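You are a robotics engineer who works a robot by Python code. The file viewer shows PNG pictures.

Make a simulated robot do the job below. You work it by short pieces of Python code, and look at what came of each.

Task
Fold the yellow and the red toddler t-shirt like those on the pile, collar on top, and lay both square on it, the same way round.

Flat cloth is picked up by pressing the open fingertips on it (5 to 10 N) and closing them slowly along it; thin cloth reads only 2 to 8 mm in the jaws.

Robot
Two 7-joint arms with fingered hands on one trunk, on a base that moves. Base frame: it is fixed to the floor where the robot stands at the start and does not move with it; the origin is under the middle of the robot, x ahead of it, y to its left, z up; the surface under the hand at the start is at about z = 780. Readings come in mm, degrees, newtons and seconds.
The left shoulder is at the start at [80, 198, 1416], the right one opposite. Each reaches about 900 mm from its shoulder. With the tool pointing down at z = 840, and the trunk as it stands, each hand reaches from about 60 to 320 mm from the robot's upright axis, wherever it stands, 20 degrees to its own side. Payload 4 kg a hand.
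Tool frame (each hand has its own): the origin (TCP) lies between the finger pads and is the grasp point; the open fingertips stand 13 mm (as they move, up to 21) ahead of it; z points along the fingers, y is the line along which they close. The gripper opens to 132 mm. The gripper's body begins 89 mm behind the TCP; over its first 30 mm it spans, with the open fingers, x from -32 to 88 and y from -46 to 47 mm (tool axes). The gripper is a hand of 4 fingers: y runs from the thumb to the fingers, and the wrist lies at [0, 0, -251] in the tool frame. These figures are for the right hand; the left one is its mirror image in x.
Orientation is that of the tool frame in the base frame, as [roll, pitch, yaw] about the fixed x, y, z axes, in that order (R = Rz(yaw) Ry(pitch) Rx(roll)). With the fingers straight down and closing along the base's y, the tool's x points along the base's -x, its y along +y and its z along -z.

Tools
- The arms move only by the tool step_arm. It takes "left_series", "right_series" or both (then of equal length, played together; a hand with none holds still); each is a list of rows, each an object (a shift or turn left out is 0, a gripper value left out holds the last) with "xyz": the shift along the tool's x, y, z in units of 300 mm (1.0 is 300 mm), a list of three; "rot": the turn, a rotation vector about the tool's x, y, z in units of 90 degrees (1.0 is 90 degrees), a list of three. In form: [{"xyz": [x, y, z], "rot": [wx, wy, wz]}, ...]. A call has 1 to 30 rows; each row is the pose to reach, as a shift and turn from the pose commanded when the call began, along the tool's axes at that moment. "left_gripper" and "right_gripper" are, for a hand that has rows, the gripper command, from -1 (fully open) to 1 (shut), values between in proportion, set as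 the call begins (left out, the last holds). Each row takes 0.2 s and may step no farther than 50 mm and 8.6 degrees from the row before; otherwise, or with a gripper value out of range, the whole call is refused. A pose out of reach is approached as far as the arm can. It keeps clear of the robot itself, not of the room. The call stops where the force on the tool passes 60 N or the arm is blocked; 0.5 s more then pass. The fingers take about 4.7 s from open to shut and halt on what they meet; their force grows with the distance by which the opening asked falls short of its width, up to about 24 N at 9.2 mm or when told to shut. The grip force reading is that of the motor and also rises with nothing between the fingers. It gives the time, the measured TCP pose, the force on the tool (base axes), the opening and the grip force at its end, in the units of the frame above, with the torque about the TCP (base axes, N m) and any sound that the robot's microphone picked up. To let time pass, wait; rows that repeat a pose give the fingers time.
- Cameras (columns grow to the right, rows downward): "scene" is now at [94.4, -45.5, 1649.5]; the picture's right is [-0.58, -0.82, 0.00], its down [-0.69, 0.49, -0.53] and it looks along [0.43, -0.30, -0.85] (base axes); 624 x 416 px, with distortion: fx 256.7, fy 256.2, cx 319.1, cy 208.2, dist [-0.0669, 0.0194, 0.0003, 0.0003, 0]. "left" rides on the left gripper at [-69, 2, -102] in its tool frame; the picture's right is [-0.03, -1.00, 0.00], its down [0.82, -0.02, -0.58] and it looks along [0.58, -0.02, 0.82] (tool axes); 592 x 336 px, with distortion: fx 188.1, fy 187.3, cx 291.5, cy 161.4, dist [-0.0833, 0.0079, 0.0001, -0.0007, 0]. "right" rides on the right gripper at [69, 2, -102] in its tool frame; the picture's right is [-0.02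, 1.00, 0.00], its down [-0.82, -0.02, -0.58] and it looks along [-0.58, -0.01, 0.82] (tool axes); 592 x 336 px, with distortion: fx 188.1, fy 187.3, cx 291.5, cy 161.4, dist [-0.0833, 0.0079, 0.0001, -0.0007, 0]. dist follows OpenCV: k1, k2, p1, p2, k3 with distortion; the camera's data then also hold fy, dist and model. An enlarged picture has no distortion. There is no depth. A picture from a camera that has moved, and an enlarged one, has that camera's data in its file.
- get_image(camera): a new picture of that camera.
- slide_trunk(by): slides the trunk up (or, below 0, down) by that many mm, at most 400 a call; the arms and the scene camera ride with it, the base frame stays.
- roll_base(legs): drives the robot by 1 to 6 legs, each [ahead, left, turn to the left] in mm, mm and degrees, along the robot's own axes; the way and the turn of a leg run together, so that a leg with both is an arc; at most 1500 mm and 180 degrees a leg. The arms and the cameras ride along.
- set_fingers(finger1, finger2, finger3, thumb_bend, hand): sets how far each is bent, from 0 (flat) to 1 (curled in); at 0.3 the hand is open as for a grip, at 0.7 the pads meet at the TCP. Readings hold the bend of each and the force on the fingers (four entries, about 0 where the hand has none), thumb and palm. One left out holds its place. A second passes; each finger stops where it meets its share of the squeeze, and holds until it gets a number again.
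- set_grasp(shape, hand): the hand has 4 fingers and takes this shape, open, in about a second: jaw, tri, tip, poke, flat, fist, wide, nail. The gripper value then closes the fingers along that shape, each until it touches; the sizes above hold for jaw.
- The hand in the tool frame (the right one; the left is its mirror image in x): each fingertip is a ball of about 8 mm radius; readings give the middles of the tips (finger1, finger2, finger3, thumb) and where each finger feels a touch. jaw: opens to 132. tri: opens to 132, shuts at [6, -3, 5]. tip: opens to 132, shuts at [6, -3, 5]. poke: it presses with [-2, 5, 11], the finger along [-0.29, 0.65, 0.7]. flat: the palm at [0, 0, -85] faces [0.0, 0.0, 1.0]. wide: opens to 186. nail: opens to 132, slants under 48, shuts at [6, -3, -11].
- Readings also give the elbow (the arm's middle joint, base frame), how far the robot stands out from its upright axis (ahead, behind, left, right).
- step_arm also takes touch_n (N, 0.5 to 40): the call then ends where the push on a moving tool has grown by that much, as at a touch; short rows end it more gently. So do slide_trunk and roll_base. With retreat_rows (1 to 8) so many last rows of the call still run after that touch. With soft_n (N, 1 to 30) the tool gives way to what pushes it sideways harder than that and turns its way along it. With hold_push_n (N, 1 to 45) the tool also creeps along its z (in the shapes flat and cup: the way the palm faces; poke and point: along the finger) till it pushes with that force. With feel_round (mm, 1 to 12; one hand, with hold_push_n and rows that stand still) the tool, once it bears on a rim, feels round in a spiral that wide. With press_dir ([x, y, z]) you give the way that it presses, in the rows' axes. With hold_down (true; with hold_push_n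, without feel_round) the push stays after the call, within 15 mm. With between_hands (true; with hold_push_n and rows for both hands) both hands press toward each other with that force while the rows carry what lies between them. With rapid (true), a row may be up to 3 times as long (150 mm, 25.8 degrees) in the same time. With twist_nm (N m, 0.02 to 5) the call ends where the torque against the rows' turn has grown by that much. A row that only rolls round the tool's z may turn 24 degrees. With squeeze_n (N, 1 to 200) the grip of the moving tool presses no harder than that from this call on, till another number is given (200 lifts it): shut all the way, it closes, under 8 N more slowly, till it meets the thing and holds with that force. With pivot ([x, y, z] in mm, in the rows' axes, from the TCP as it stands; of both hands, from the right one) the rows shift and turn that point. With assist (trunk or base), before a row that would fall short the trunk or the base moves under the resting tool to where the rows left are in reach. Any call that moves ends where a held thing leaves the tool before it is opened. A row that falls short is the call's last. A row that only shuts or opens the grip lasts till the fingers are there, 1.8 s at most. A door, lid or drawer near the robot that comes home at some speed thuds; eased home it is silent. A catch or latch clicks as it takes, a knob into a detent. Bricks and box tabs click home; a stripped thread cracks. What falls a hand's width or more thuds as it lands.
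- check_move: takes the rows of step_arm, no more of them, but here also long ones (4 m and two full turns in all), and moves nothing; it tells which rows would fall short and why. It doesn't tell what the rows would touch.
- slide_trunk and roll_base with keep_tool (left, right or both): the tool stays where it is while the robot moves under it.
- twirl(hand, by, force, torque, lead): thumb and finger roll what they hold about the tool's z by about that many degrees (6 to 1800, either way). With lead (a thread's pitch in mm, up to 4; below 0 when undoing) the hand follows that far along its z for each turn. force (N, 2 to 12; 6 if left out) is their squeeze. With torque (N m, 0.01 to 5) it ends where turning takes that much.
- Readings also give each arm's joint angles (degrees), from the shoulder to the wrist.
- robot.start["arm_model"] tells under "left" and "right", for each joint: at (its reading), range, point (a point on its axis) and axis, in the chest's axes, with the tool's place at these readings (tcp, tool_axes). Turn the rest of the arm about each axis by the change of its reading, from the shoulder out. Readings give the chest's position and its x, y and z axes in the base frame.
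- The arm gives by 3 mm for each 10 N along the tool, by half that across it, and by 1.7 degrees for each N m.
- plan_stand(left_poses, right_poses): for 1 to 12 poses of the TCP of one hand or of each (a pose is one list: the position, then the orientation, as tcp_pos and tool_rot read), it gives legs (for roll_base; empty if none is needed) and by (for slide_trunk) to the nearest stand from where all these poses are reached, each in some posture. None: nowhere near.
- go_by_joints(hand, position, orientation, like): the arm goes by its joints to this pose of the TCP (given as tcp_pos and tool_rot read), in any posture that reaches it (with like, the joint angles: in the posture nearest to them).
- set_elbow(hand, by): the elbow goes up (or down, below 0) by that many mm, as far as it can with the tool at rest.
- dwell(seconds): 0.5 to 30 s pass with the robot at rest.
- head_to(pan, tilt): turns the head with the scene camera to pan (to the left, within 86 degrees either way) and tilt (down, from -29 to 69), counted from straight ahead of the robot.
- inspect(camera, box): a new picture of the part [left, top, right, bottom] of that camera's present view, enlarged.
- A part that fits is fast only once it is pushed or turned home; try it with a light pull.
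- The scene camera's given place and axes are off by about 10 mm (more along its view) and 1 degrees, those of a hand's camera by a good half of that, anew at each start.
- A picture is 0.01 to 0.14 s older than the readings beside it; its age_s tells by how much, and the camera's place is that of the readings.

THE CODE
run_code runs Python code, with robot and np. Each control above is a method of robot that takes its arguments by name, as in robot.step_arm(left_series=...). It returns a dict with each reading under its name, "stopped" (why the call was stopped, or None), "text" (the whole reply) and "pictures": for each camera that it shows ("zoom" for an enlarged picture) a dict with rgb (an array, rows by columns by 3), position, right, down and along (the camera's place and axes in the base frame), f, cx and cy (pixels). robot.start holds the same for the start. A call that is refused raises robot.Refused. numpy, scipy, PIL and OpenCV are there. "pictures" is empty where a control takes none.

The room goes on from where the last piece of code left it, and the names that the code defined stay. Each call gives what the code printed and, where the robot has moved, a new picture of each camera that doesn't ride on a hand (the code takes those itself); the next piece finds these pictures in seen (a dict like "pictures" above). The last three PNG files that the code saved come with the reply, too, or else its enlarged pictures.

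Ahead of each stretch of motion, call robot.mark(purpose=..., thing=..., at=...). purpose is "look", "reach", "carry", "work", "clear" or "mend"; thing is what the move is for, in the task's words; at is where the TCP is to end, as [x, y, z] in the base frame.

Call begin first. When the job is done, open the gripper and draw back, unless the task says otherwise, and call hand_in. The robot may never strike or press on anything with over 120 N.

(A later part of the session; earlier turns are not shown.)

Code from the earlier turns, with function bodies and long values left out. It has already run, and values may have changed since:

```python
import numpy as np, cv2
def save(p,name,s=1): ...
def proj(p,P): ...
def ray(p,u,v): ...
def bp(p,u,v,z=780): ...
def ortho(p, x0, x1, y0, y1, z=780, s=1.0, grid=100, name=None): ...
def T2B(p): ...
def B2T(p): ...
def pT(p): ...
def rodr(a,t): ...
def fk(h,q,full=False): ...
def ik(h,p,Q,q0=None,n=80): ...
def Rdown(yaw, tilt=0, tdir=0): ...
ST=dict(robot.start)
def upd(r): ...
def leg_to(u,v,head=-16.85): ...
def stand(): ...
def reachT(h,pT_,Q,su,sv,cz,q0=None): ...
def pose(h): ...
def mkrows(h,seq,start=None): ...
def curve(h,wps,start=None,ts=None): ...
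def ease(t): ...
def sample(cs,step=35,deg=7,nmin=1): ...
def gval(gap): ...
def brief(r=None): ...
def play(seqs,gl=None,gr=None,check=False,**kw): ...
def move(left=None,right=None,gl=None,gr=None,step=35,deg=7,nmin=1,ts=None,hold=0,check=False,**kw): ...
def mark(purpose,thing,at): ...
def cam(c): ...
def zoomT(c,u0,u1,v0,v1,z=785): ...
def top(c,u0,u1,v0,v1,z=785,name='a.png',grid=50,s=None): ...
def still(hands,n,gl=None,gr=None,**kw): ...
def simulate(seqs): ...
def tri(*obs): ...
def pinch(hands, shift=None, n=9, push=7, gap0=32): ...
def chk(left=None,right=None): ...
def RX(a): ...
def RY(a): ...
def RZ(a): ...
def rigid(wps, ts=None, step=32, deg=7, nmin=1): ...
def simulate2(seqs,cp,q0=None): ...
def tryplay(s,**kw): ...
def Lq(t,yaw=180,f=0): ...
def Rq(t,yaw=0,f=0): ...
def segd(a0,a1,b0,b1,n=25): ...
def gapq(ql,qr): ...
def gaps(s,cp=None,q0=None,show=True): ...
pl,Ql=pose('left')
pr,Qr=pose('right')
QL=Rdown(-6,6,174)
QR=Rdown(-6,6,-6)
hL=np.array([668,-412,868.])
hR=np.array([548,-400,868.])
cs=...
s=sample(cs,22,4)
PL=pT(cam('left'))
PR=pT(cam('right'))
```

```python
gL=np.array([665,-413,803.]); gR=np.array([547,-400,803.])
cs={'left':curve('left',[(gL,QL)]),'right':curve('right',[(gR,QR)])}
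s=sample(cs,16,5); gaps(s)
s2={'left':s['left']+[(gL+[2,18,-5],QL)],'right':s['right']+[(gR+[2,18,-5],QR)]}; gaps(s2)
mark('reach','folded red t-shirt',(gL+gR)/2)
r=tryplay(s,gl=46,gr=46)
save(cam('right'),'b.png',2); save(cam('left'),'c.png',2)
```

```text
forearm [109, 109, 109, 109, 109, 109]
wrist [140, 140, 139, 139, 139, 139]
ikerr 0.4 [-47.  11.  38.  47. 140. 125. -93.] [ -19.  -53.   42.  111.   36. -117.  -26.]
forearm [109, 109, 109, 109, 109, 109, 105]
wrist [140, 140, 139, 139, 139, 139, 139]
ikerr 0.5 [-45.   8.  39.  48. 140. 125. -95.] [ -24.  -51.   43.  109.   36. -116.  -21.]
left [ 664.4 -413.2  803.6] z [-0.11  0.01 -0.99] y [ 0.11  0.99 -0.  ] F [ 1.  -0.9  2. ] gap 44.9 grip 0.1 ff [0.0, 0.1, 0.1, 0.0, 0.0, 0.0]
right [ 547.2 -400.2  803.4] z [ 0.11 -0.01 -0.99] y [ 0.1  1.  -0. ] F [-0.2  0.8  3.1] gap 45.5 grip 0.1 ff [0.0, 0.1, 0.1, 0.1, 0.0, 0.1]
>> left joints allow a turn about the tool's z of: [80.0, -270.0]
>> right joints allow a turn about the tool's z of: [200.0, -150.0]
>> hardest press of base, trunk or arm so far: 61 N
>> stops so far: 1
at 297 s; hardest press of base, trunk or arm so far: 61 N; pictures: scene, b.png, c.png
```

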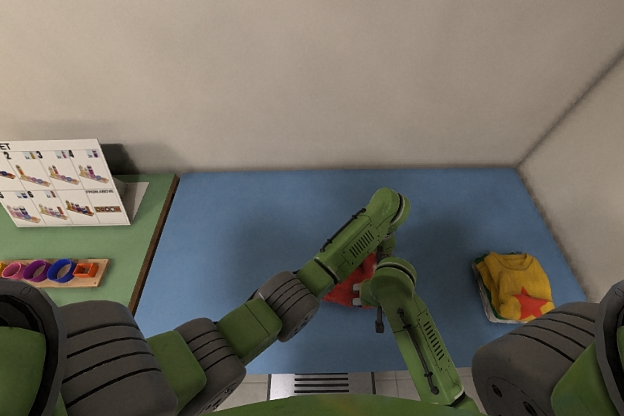

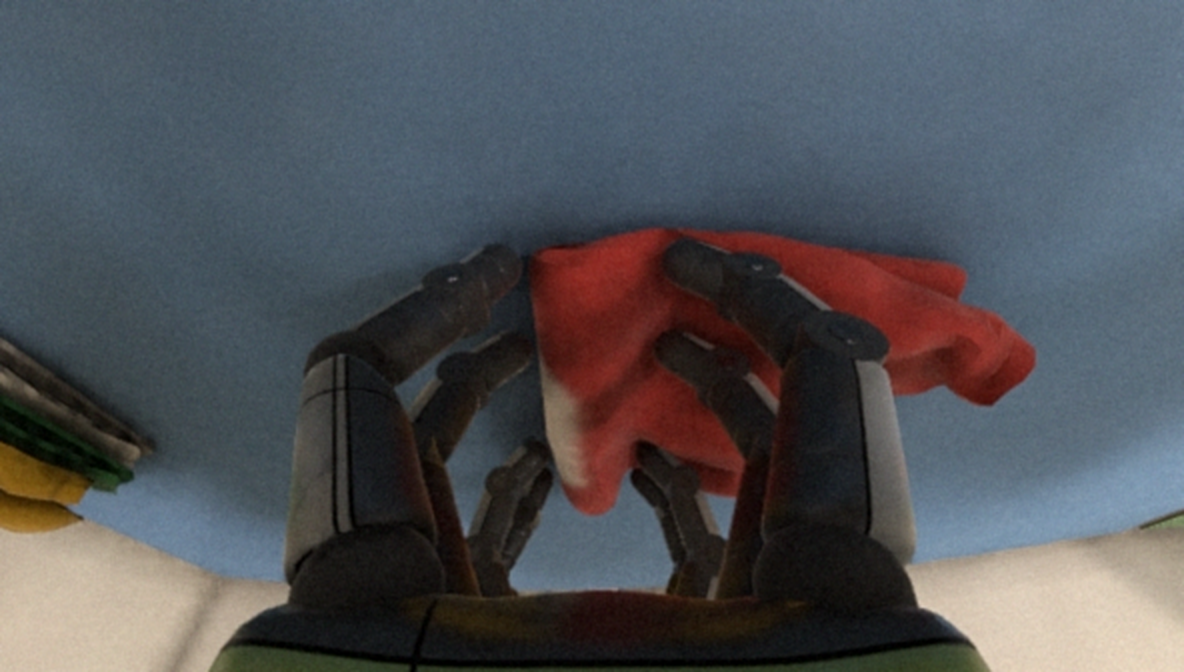

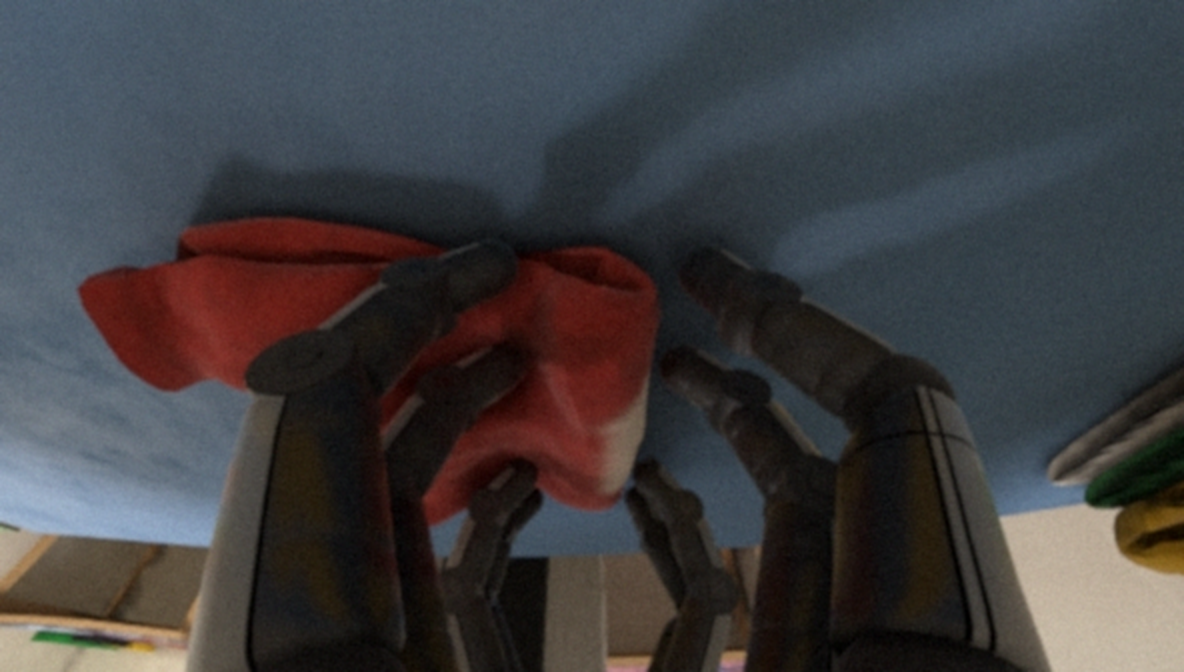

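```python
mark('work','folded red t-shirt',(gL+gR)/2+[2,18,-5])
r=pinch(['left','right'],{'left':[2,18,0],'right':[2,18,0]},gap0=46,push=6)
save(cam('right'),'b.png',2); save(cam('left'),'c.png',2)
print(gapq(ST['left_joint angles'],ST['right_joint angles']))
pl,Ql=pose('left'); pr,Qr=pose('right'); c0=(pl+pr)/2; st,hd=stand(); print(c0,st,hd,ST['chest position'])
d=pl-pr; yawp=np.degrees(np.arctan2(d[1],d[0])); print('pair yaw',yawp)
# simulate the move after the trunk has risen by 100
up=np.array([0,0,100.]); c1=c0+up
c=curve('left',[((c0[0]+4,c0[1]+10,990),RZ(15)),((st[0]+560,st[1]-161,1055),RY(-20)@RZ(90-yawp))],start=(c1,np.eye(3)))
def mk(p,Q): return lambda t:(c(t)[0]+c(t)[1]@(p+up-c1),c(t)[1]@Q)
s=sample({'left':mk(pl,Ql),'right':mk(pr,Qr)},32,7); print(len(s['left']))
q=gaps(s,cp=B2T(ST['chest position'])+up)
```

```text
left [ 664.5 -413.5  801.2] z [-0.11  0.01 -0.99] y [0.11 0.99 0.  ] F [-0.7  1.2  5.2] gap 45.5 grip 0.0 ff [0.0, 0.0, 0.0, 0.1, 0.1, 0.1]
right [ 547.1 -399.9  801.6] z [ 0.11 -0.01 -0.99] y [ 0.1   0.99 -0.  ] F [-1.6  1.8  2.5] gap 45.8 grip 0.1 ff [0.1, 0.0, 0.0, 0.0, 0.0, 0.0]
>> left joints allow a turn about the tool's z of: [80.0, -270.0]
>> right joints allow a turn about the tool's z of: [200.0, -150.0]
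>> hardest press of base, trunk or arm so far: 61 N
>> stops so far: 1
left [ 665.8 -395.9  801. ] z [-0.11  0.01 -0.99] y [ 0.11  0.99 -0.  ] F [-2.1 -3.5  4.4] gap 0.0 grip 23.8 ff [0.0, 0.0, 0.0, 0.0, 0.1, 0.1]
right [ 549.5 -382.5  800. ] z [ 0.11 -0.01 -0.99] y [ 0.1   0.99 -0.  ] F [ 0.  -1.   4.3] gap 0.3 grip 24.2 ff [0.0, 0.0, 0.1, 0.0, 0.1, 0.1]
>> left joints allow a turn about the tool's z of: [80.0, -270.0]
>> right joints allow a turn about the tool's z of: [190.0, -150.0]
>> hardest press of base, trunk or arm so far: 61 N
>> stops so far: 1
(np.float64(106.4036318839589), np.float64(139.2609340029606))
[ 607.66069933 -389.21955178  800.5       ] [ 273.2 -258.3] -16.9 [187.4, -326.9, 1306.5]
pair yaw -6.541288597116224
18
forearm [110, 116, 122, 130, 138, 146, 153, 159, 164, 168, 170, 170, 170, 170, 170, 170, 170, 170]
wrist [138, 138, 138, 138, 138, 138, 138, 138, 138, 138, 138, 138, 138, 138, 138, 138, 138, 138]
ikerr 0.1 [-35.  17.  33.  71. 130. 125. -12.] [   7.    2.   35.   91.   64. -141. -130.]
at 301 s; hardest press of base, trunk or arm so far: 61 N; pictures: scene, b.png, c.png
```

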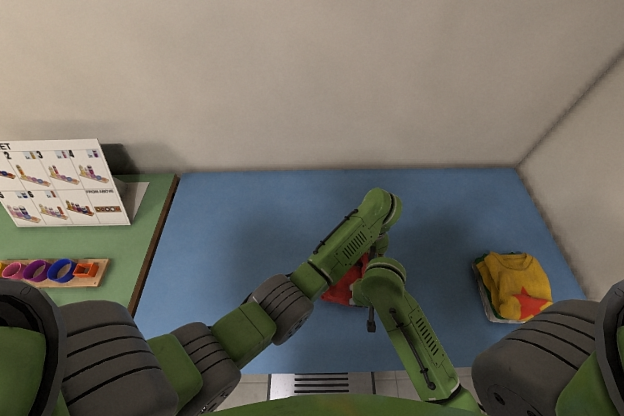

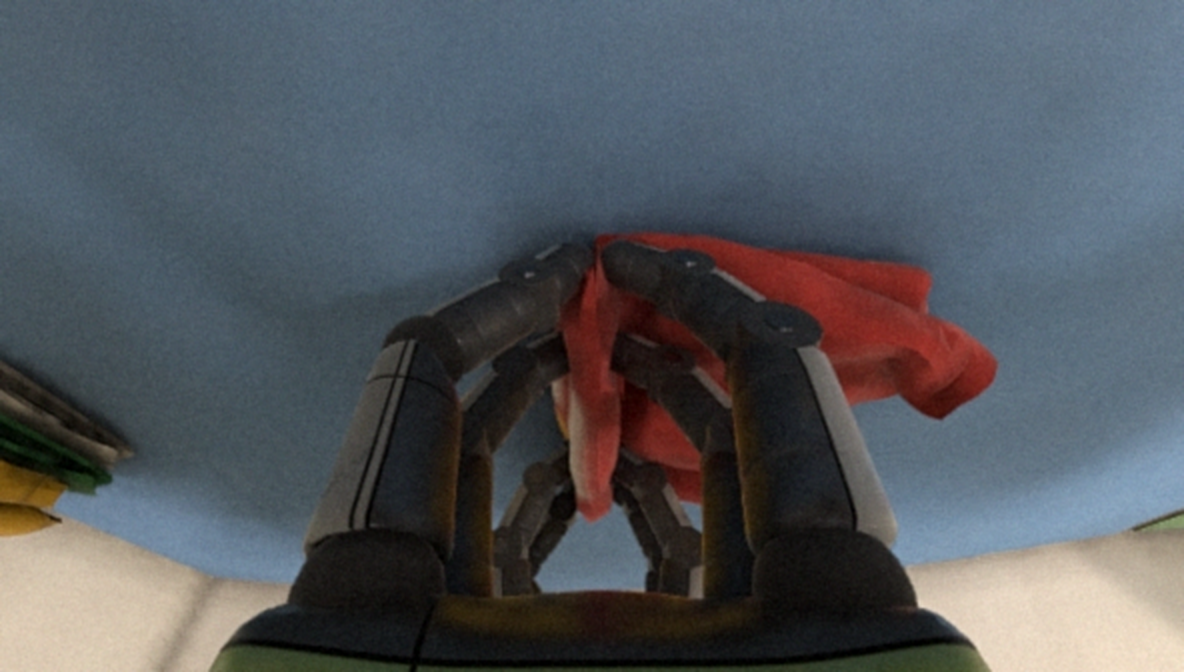

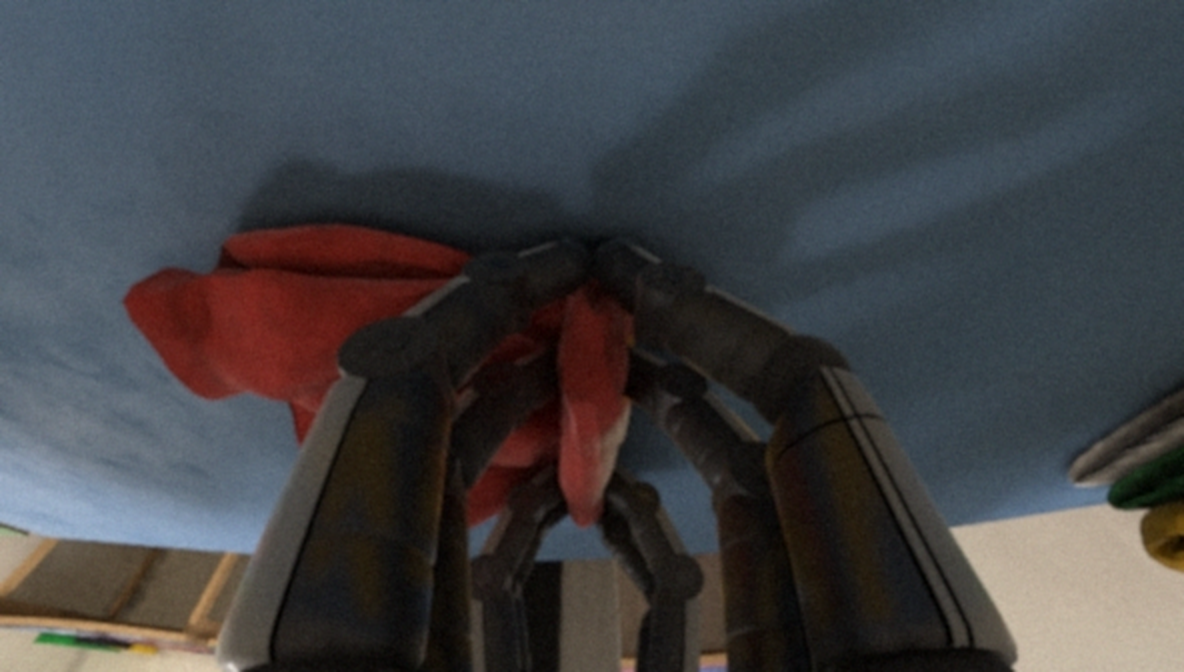

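```python
mark('carry','folded red t-shirt',[498,-812,885])
r=upd(robot.slide_trunk(by=100)); brief(r)
save(cam('right'),'b.png',2); save(cam('left'),'c.png',2)
```

```text
left [ 666.4 -394.9  897.7] z [-0.11  0.01 -0.99] y [ 0.11  0.99 -0.  ] F [-0.5  0.7 -1.4] gap 0.0 grip 23.9 ff [0.0, 0.1, 0.0, 0.0, 0.1, 0.1]
right [ 549.7 -382.   897.7] z [ 0.1  -0.01 -0.99] y [ 0.1   0.99 -0.  ] F [0.4 1.9 0.1] gap 0.3 grip 23.7 ff [0.1, 0.0, 0.1, 0.0, 0.0, 0.0]
>> hardest press of base, trunk or arm so far: 61 N
>> stops so far: 1
at 304 s; hardest press of base, trunk or arm so far: 61 N; pictures: scene, b.png, c.png
```

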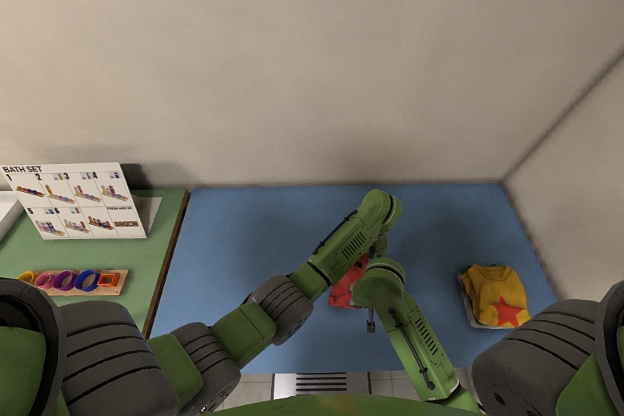

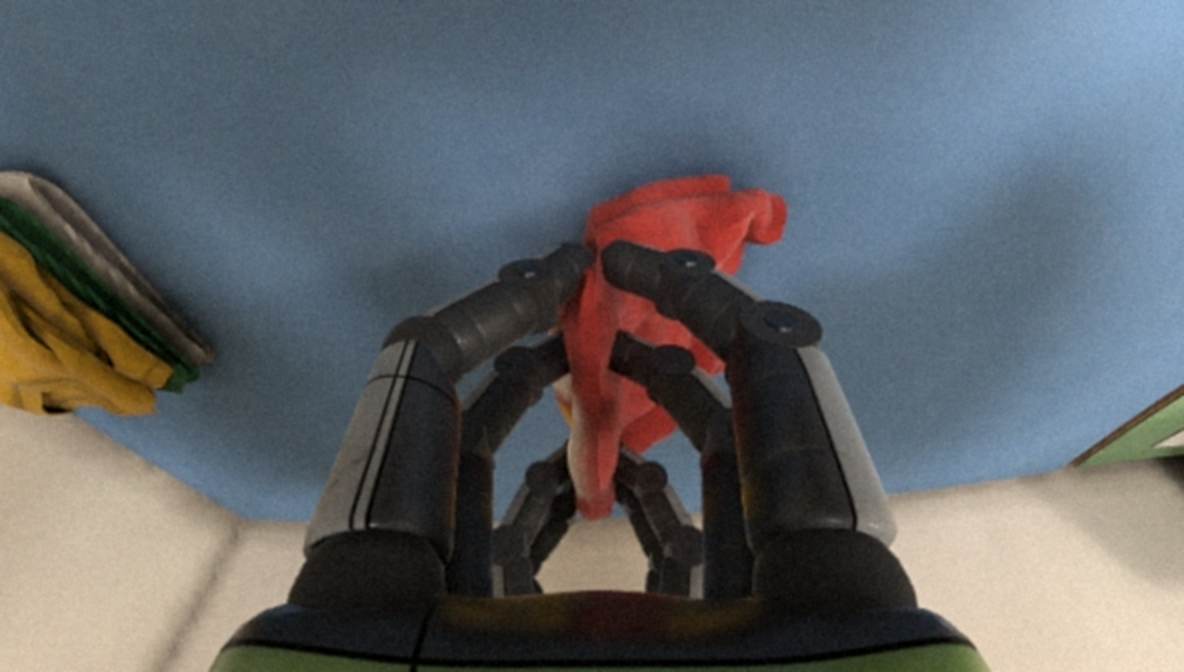

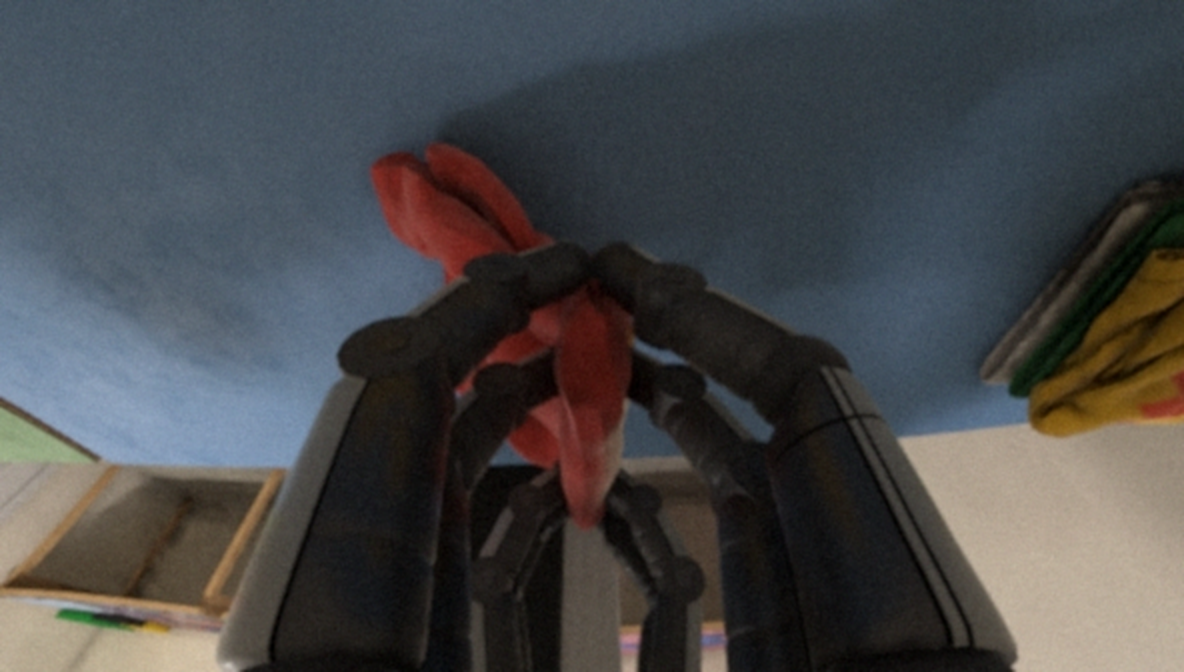

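```python
pl,Ql=pose('left'); pr,Qr=pose('right'); c0=(pl+pr)/2; st,hd=stand()
d=pl-pr; yawp=np.degrees(np.arctan2(d[1],d[0]))
s=rigid([((c0[0]+4,c0[1]+10,990),RZ(15)),((st[0]+560,st[1]-161,1055),RY(-20)@RZ(90-yawp))]); print(len(s['left']))
gaps(s)
r=tryplay(s)
save(cam('scene'),'a.png',2); save(cam('right'),'b.png',2); save(cam('left'),'c.png',2)
```

```text
18
forearm [110, 115, 121, 129, 137, 145, 152, 159, 164, 167, 169, 170, 170, 170, 170, 170, 170, 170]
wrist [138, 138, 138, 138, 138, 138, 138, 138, 138, 138, 138, 138, 138, 138, 138, 138, 138, 138]
ikerr 0.1 [-35.  16.  33.  71. 130. 125. -12.] [   7.    2.   35.   92.   63. -140. -130.]
left [ 833.  -359.9 1054.8] z [ 0.35 -0.11 -0.93] y [-0.94 -0.   -0.35] F [-0.5 -1.4 -2.4] gap 0.0 grip 23.5 ff [0.1, 0.1, 0.1, 0.0, 0.1, 0.0]
right [ 833.9 -478.4 1055.4] z [ 0.34  0.1  -0.93] y [-0.94 -0.01 -0.34] F [-0.5  2.1 -0.9] gap 0.3 grip 24.2 ff [0.0, 0.0, 0.1, 0.1, 0.1, 0.0]
>> left joints allow a turn about the tool's z of: [170.0, -190.0]
>> right joints allow a turn about the tool's z of: [320.0, -50.0]
>> hardest press of base, trunk or arm so far: 61 N
>> stops so far: 1
at 309 s; hardest press of base, trunk or arm so far: 61 N; pictures: scene, a.png, b.png, c.png
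```

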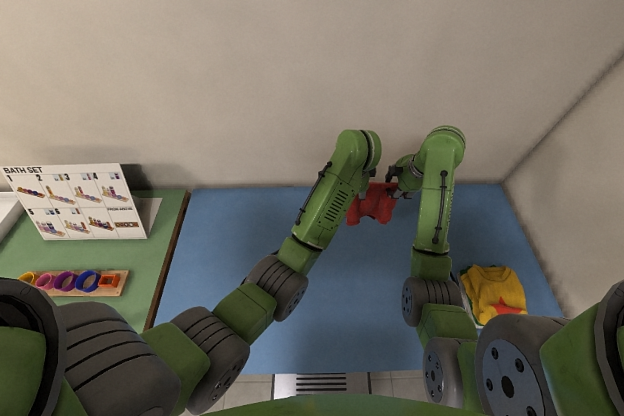

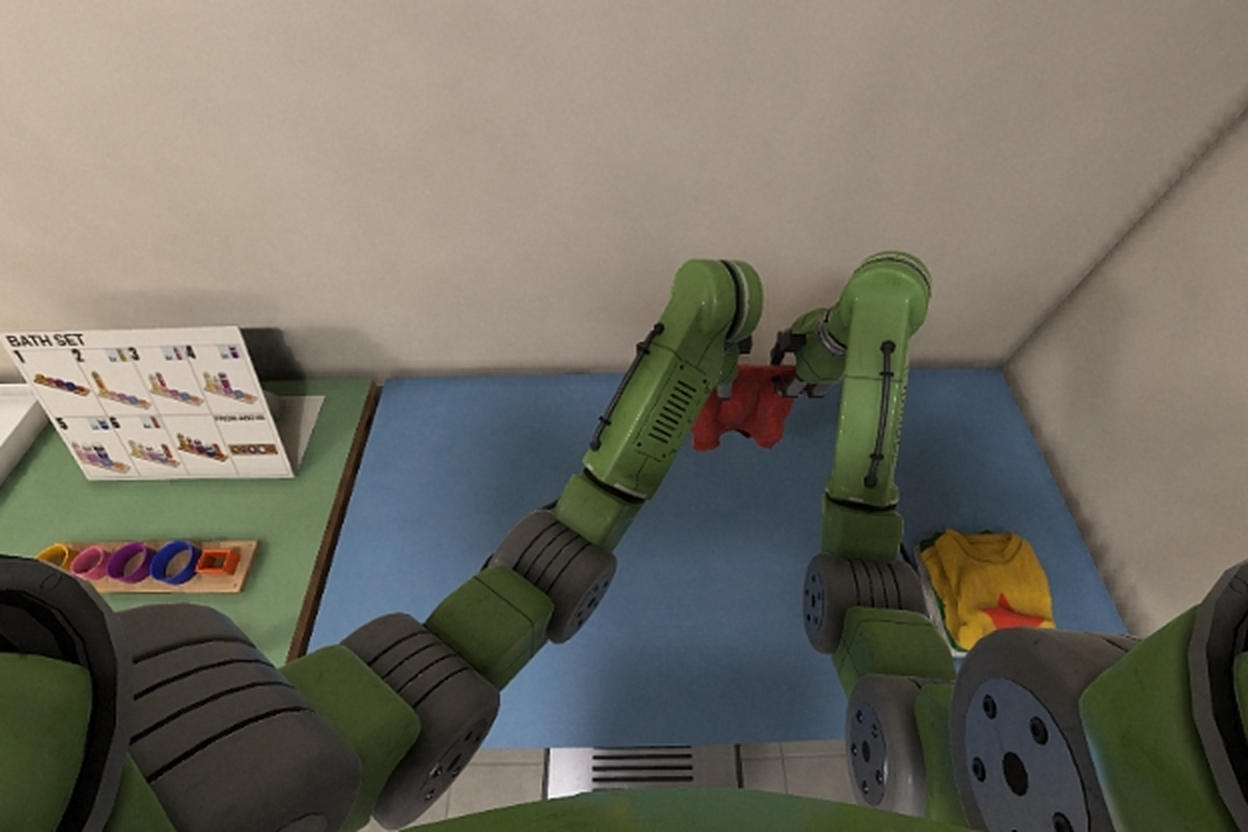

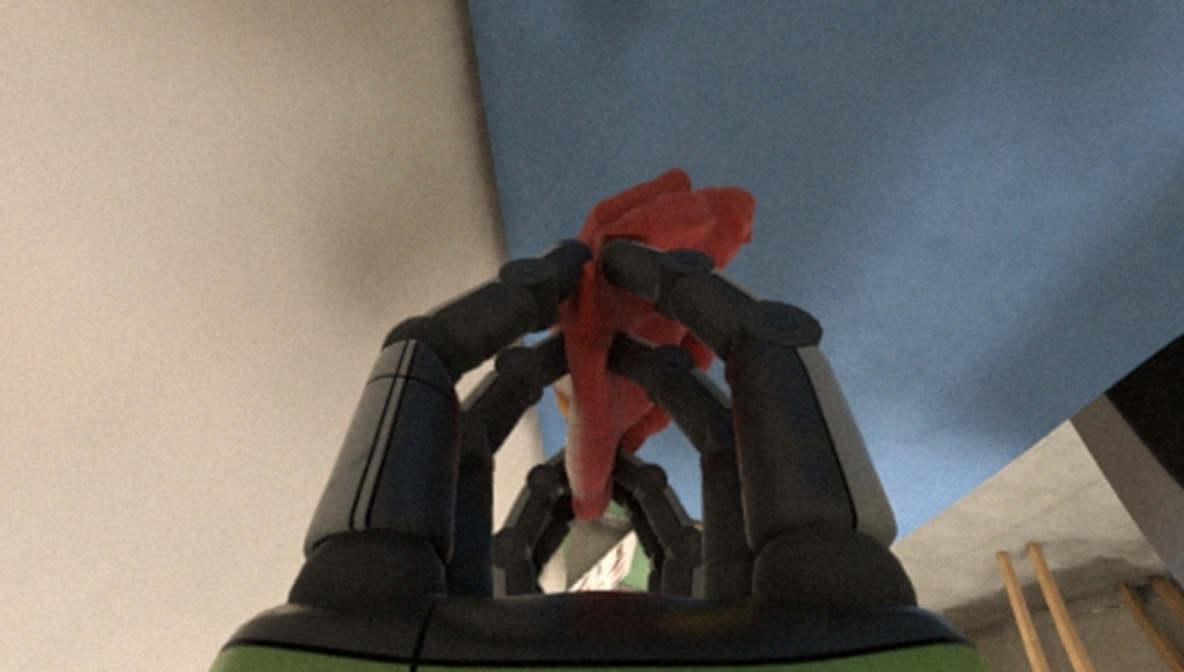

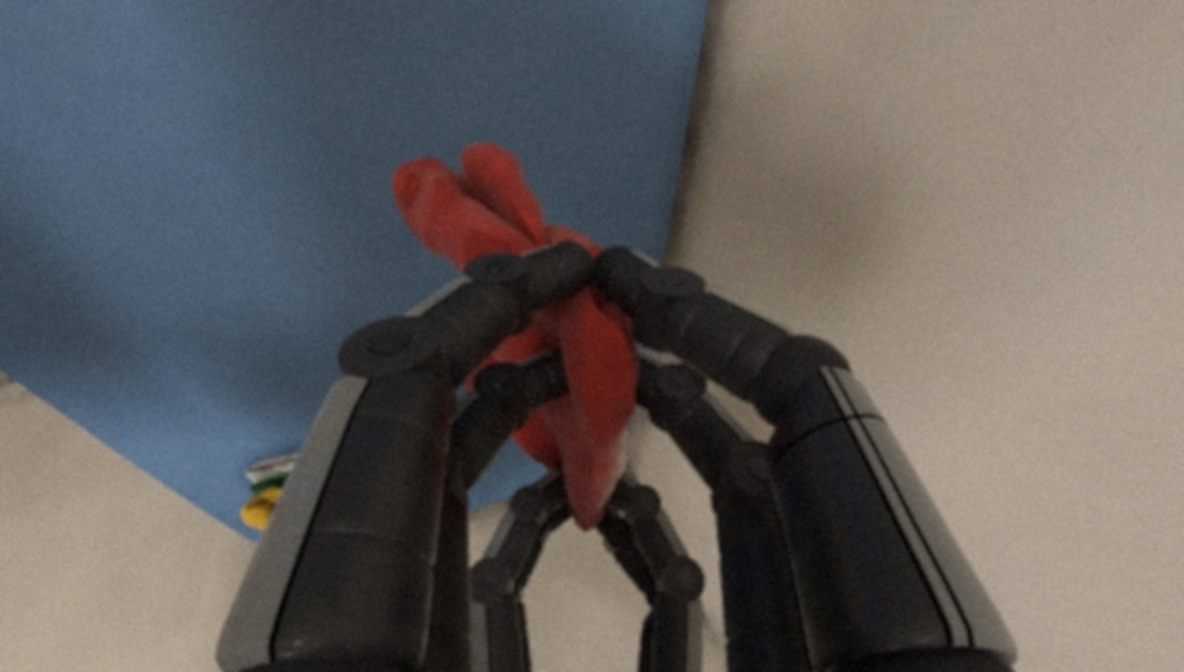

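```python
pl,Ql=pose('left'); pr,Qr=pose('right'); c0=(pl+pr)/2; st,hd=stand()
leg=leg_to(175,-815-(c0[1]-st[1])); print(leg, [ (k,ST[k]) for k in ST if 'stands out' in k])
r=upd(robot.roll_base(legs=[leg])); brief(r); print(stand())
S1=cam('scene'); L1=cam('left'); R1=cam('right')
save(S1,'a.png',2); save(R1,'b.png',2); save(L1,'c.png',2)
```

```text
[-97.76015225479867, -395.8979300540348, 0.04999999999999716] [('stands out', [600.0, 280.0, 290.0, 330.0])]
left [ 733.2 -754.7 1055.4] z [ 0.35 -0.11 -0.93] y [-0.94 -0.01 -0.35] F [ 2.  -1.6 -0.9] gap 0.0 grip 23.6 ff [0.1, 0.0, 0.1, 0.0, 0.0, 0.0]
right [ 734.1 -873.1 1056.1] z [ 0.34  0.1  -0.93] y [-0.94 -0.01 -0.34] F [-1.2  1.1 -0.1] gap 0.3 grip 24.3 ff [0.0, 0.0, 0.0, 0.0, 0.0, 0.1]
>> hardest press of base, trunk or arm so far: 61 N
>> stops so far: 1
(array([ 172. , -655.6]), -17.1)
at 313 s; hardest press of base, trunk or arm so far: 61 N; pictures: scene, a.png, b.png, c.png
```

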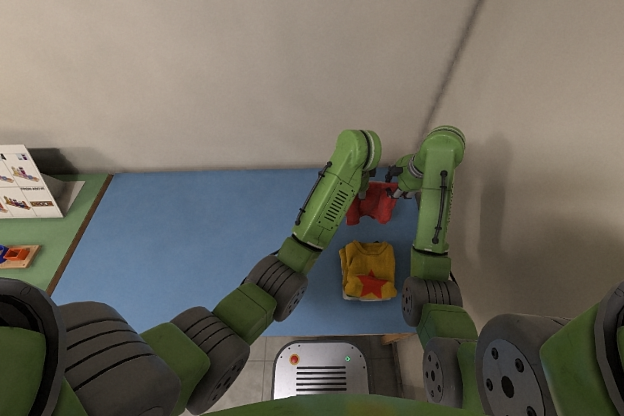

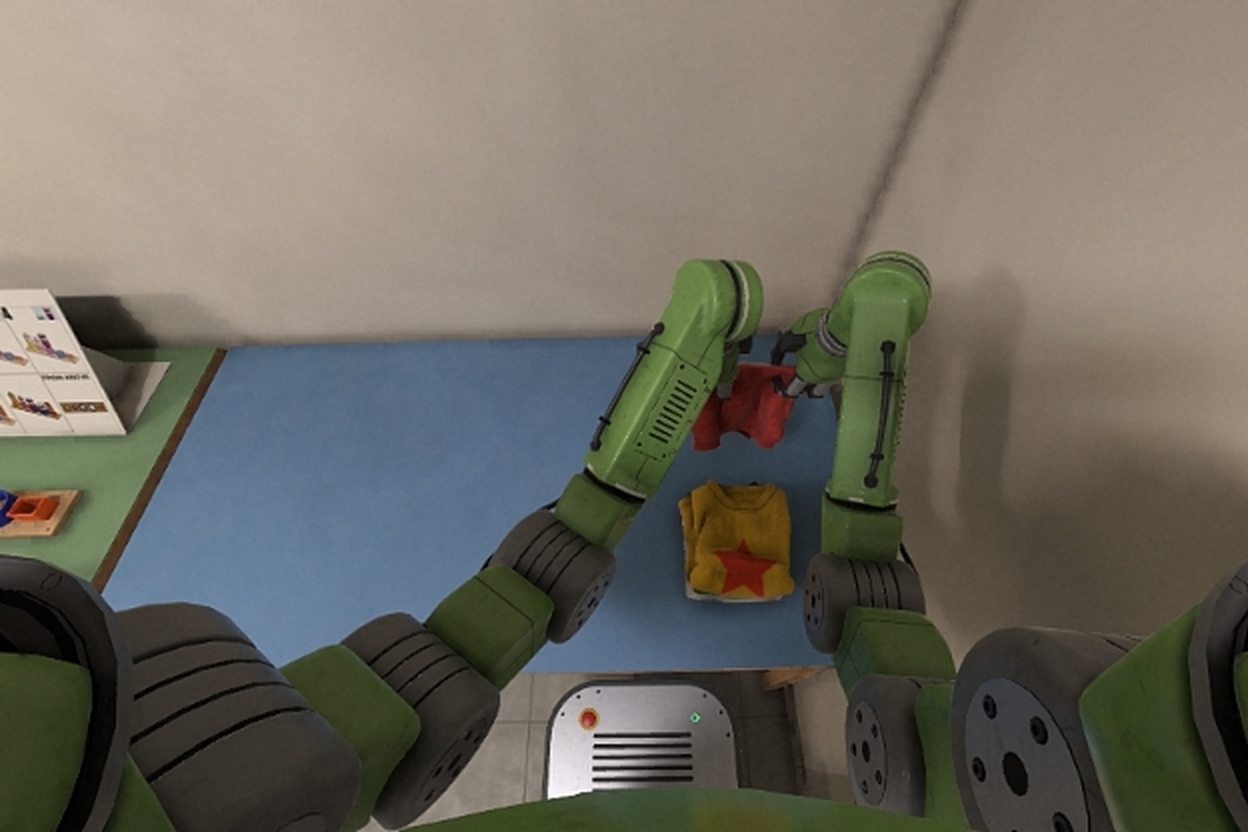

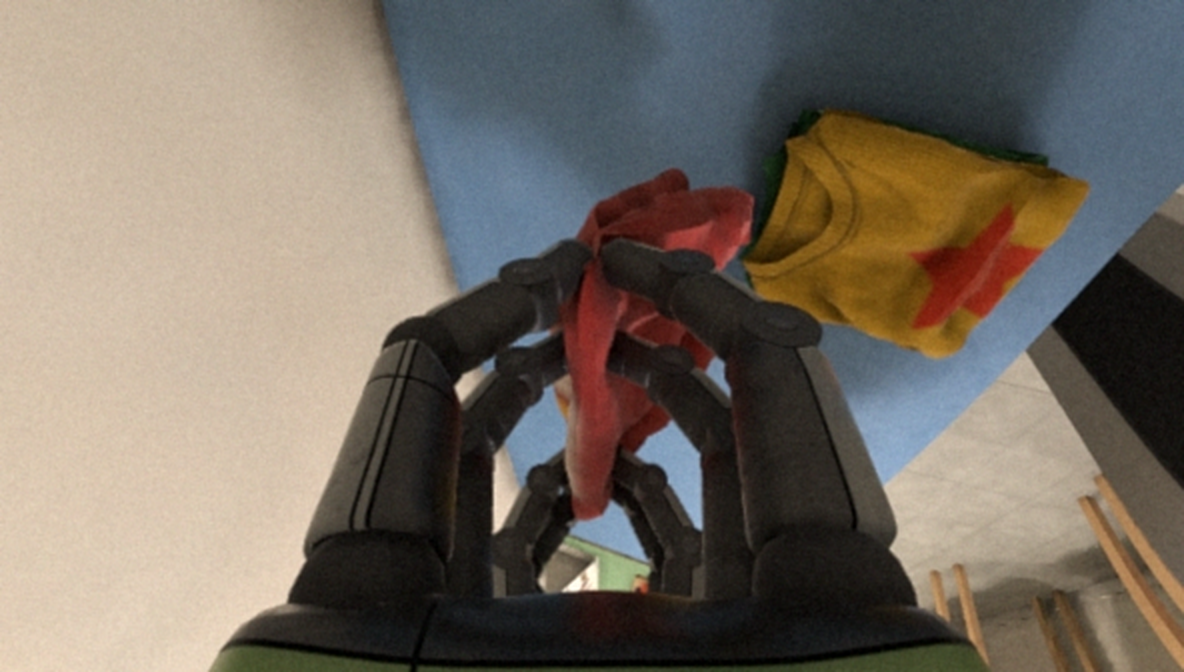

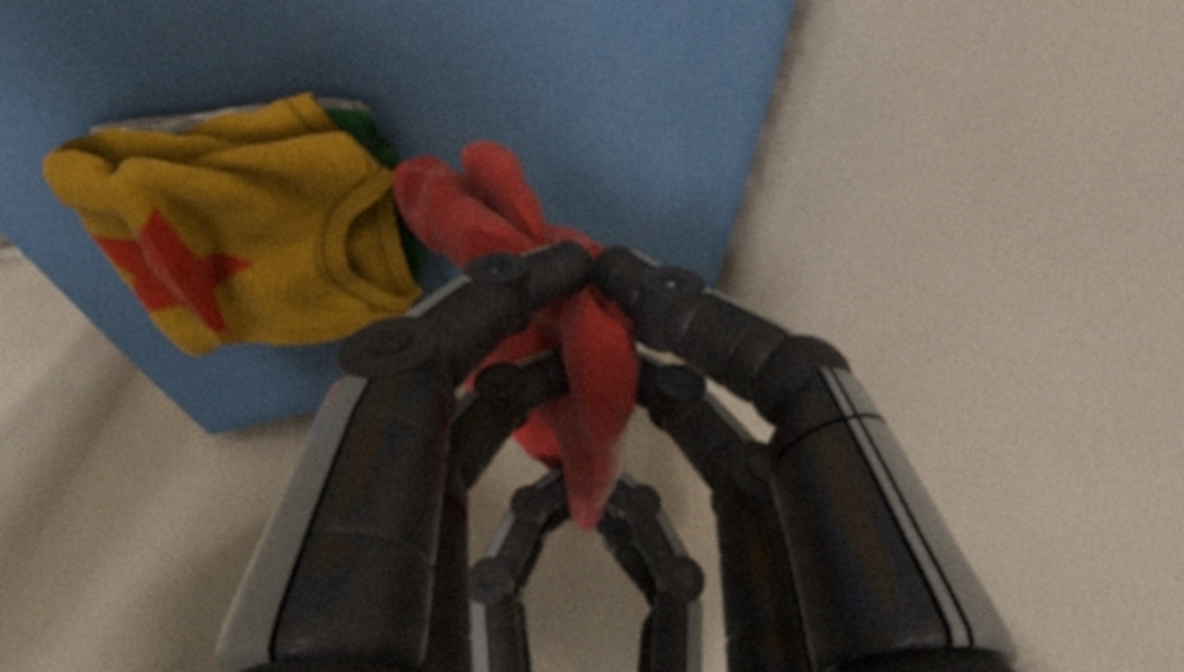

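```python
ZS=robot.inspect(camera='scene',box=[320,170,420,310])['pictures']['zoom']; print(ZS['rgb'].shape); save(ZS,'a.png',2)
print('yellow collar tip L',tri((L1,393/2,172/2),(R1,745/2,262/2),(S1,711/2,481/2)))
print('yellow collar tip R',tri((L1,420/2,293/2),(R1,786/2,141/2),(S1,775/2,485/2)))
print('star tip',tri((L1,248/2,264/2),(R1,912/2,254/2),(S1,744/2,539/2)))
print('star L',tri((L1,156/2,210/2),(R1,914/2,327/2),(S1,713/2,553/2)))
print('star R',tri((L1,226/2,332/2),(R1,1010/2,207/2),(S1,778/2,563/2)))
print('near L',tri((L1,47/2,165/2),(R1,942/2,355/2),(S1,693/2,587/2)))
print('near R',tri((L1,198/2,354/2),(R1,1088/2,186/2),(S1,793/2,590/2)))
print('red hem L',tri((L1,398/2,175/2),(S1,703/2,449/2)))
print('red hem R',tri((R1,750/2,200/2),(S1,768/2,446/2)))
ZL=robot.inspect(camera='left',box=[170,50,330,200])['pictures']['zoom']; save(ZL,'b.png',2)
ZR=robot.inspect(camera='right',box=[270,60,430,230])['pictures']['zoom']; save(ZR,'c.png',2)
```

```text
(414, 624, 3)
yellow collar tip L (array([ 663.2, -780.4,  829.5]), [2.1, 3.0, 4.6])
yellow collar tip R (array([ 656.5, -888.7,  833.8]), [1.1, 7.6, 8.2])
star tip (array([ 550.4, -823.3,  851. ]), [2.3, 4.2, 3.3])
star L (array([ 524.9, -769.5,  863.6]), [2.9, 5.1, 4.0])
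star R (array([ 510.8, -871.5,  856.9]), [3.0, 6.2, 3.7])
near L (array([ 477.7, -736.9,  848.3]), [4.6, 7.6, 4.8])
near R (array([ 472. , -891.7,  848.7]), [3.3, 5.9, 4.1])
red hem L (array([ 676.2, -757.8,  915.1]), [5.0, 5.0])
red hem R (array([ 681.7, -868. ,  918. ]), [0.1, 0.1])
at 313 s; hardest press of base, trunk or arm so far: 61 N; pictures: a.png, b.png, c.png
```

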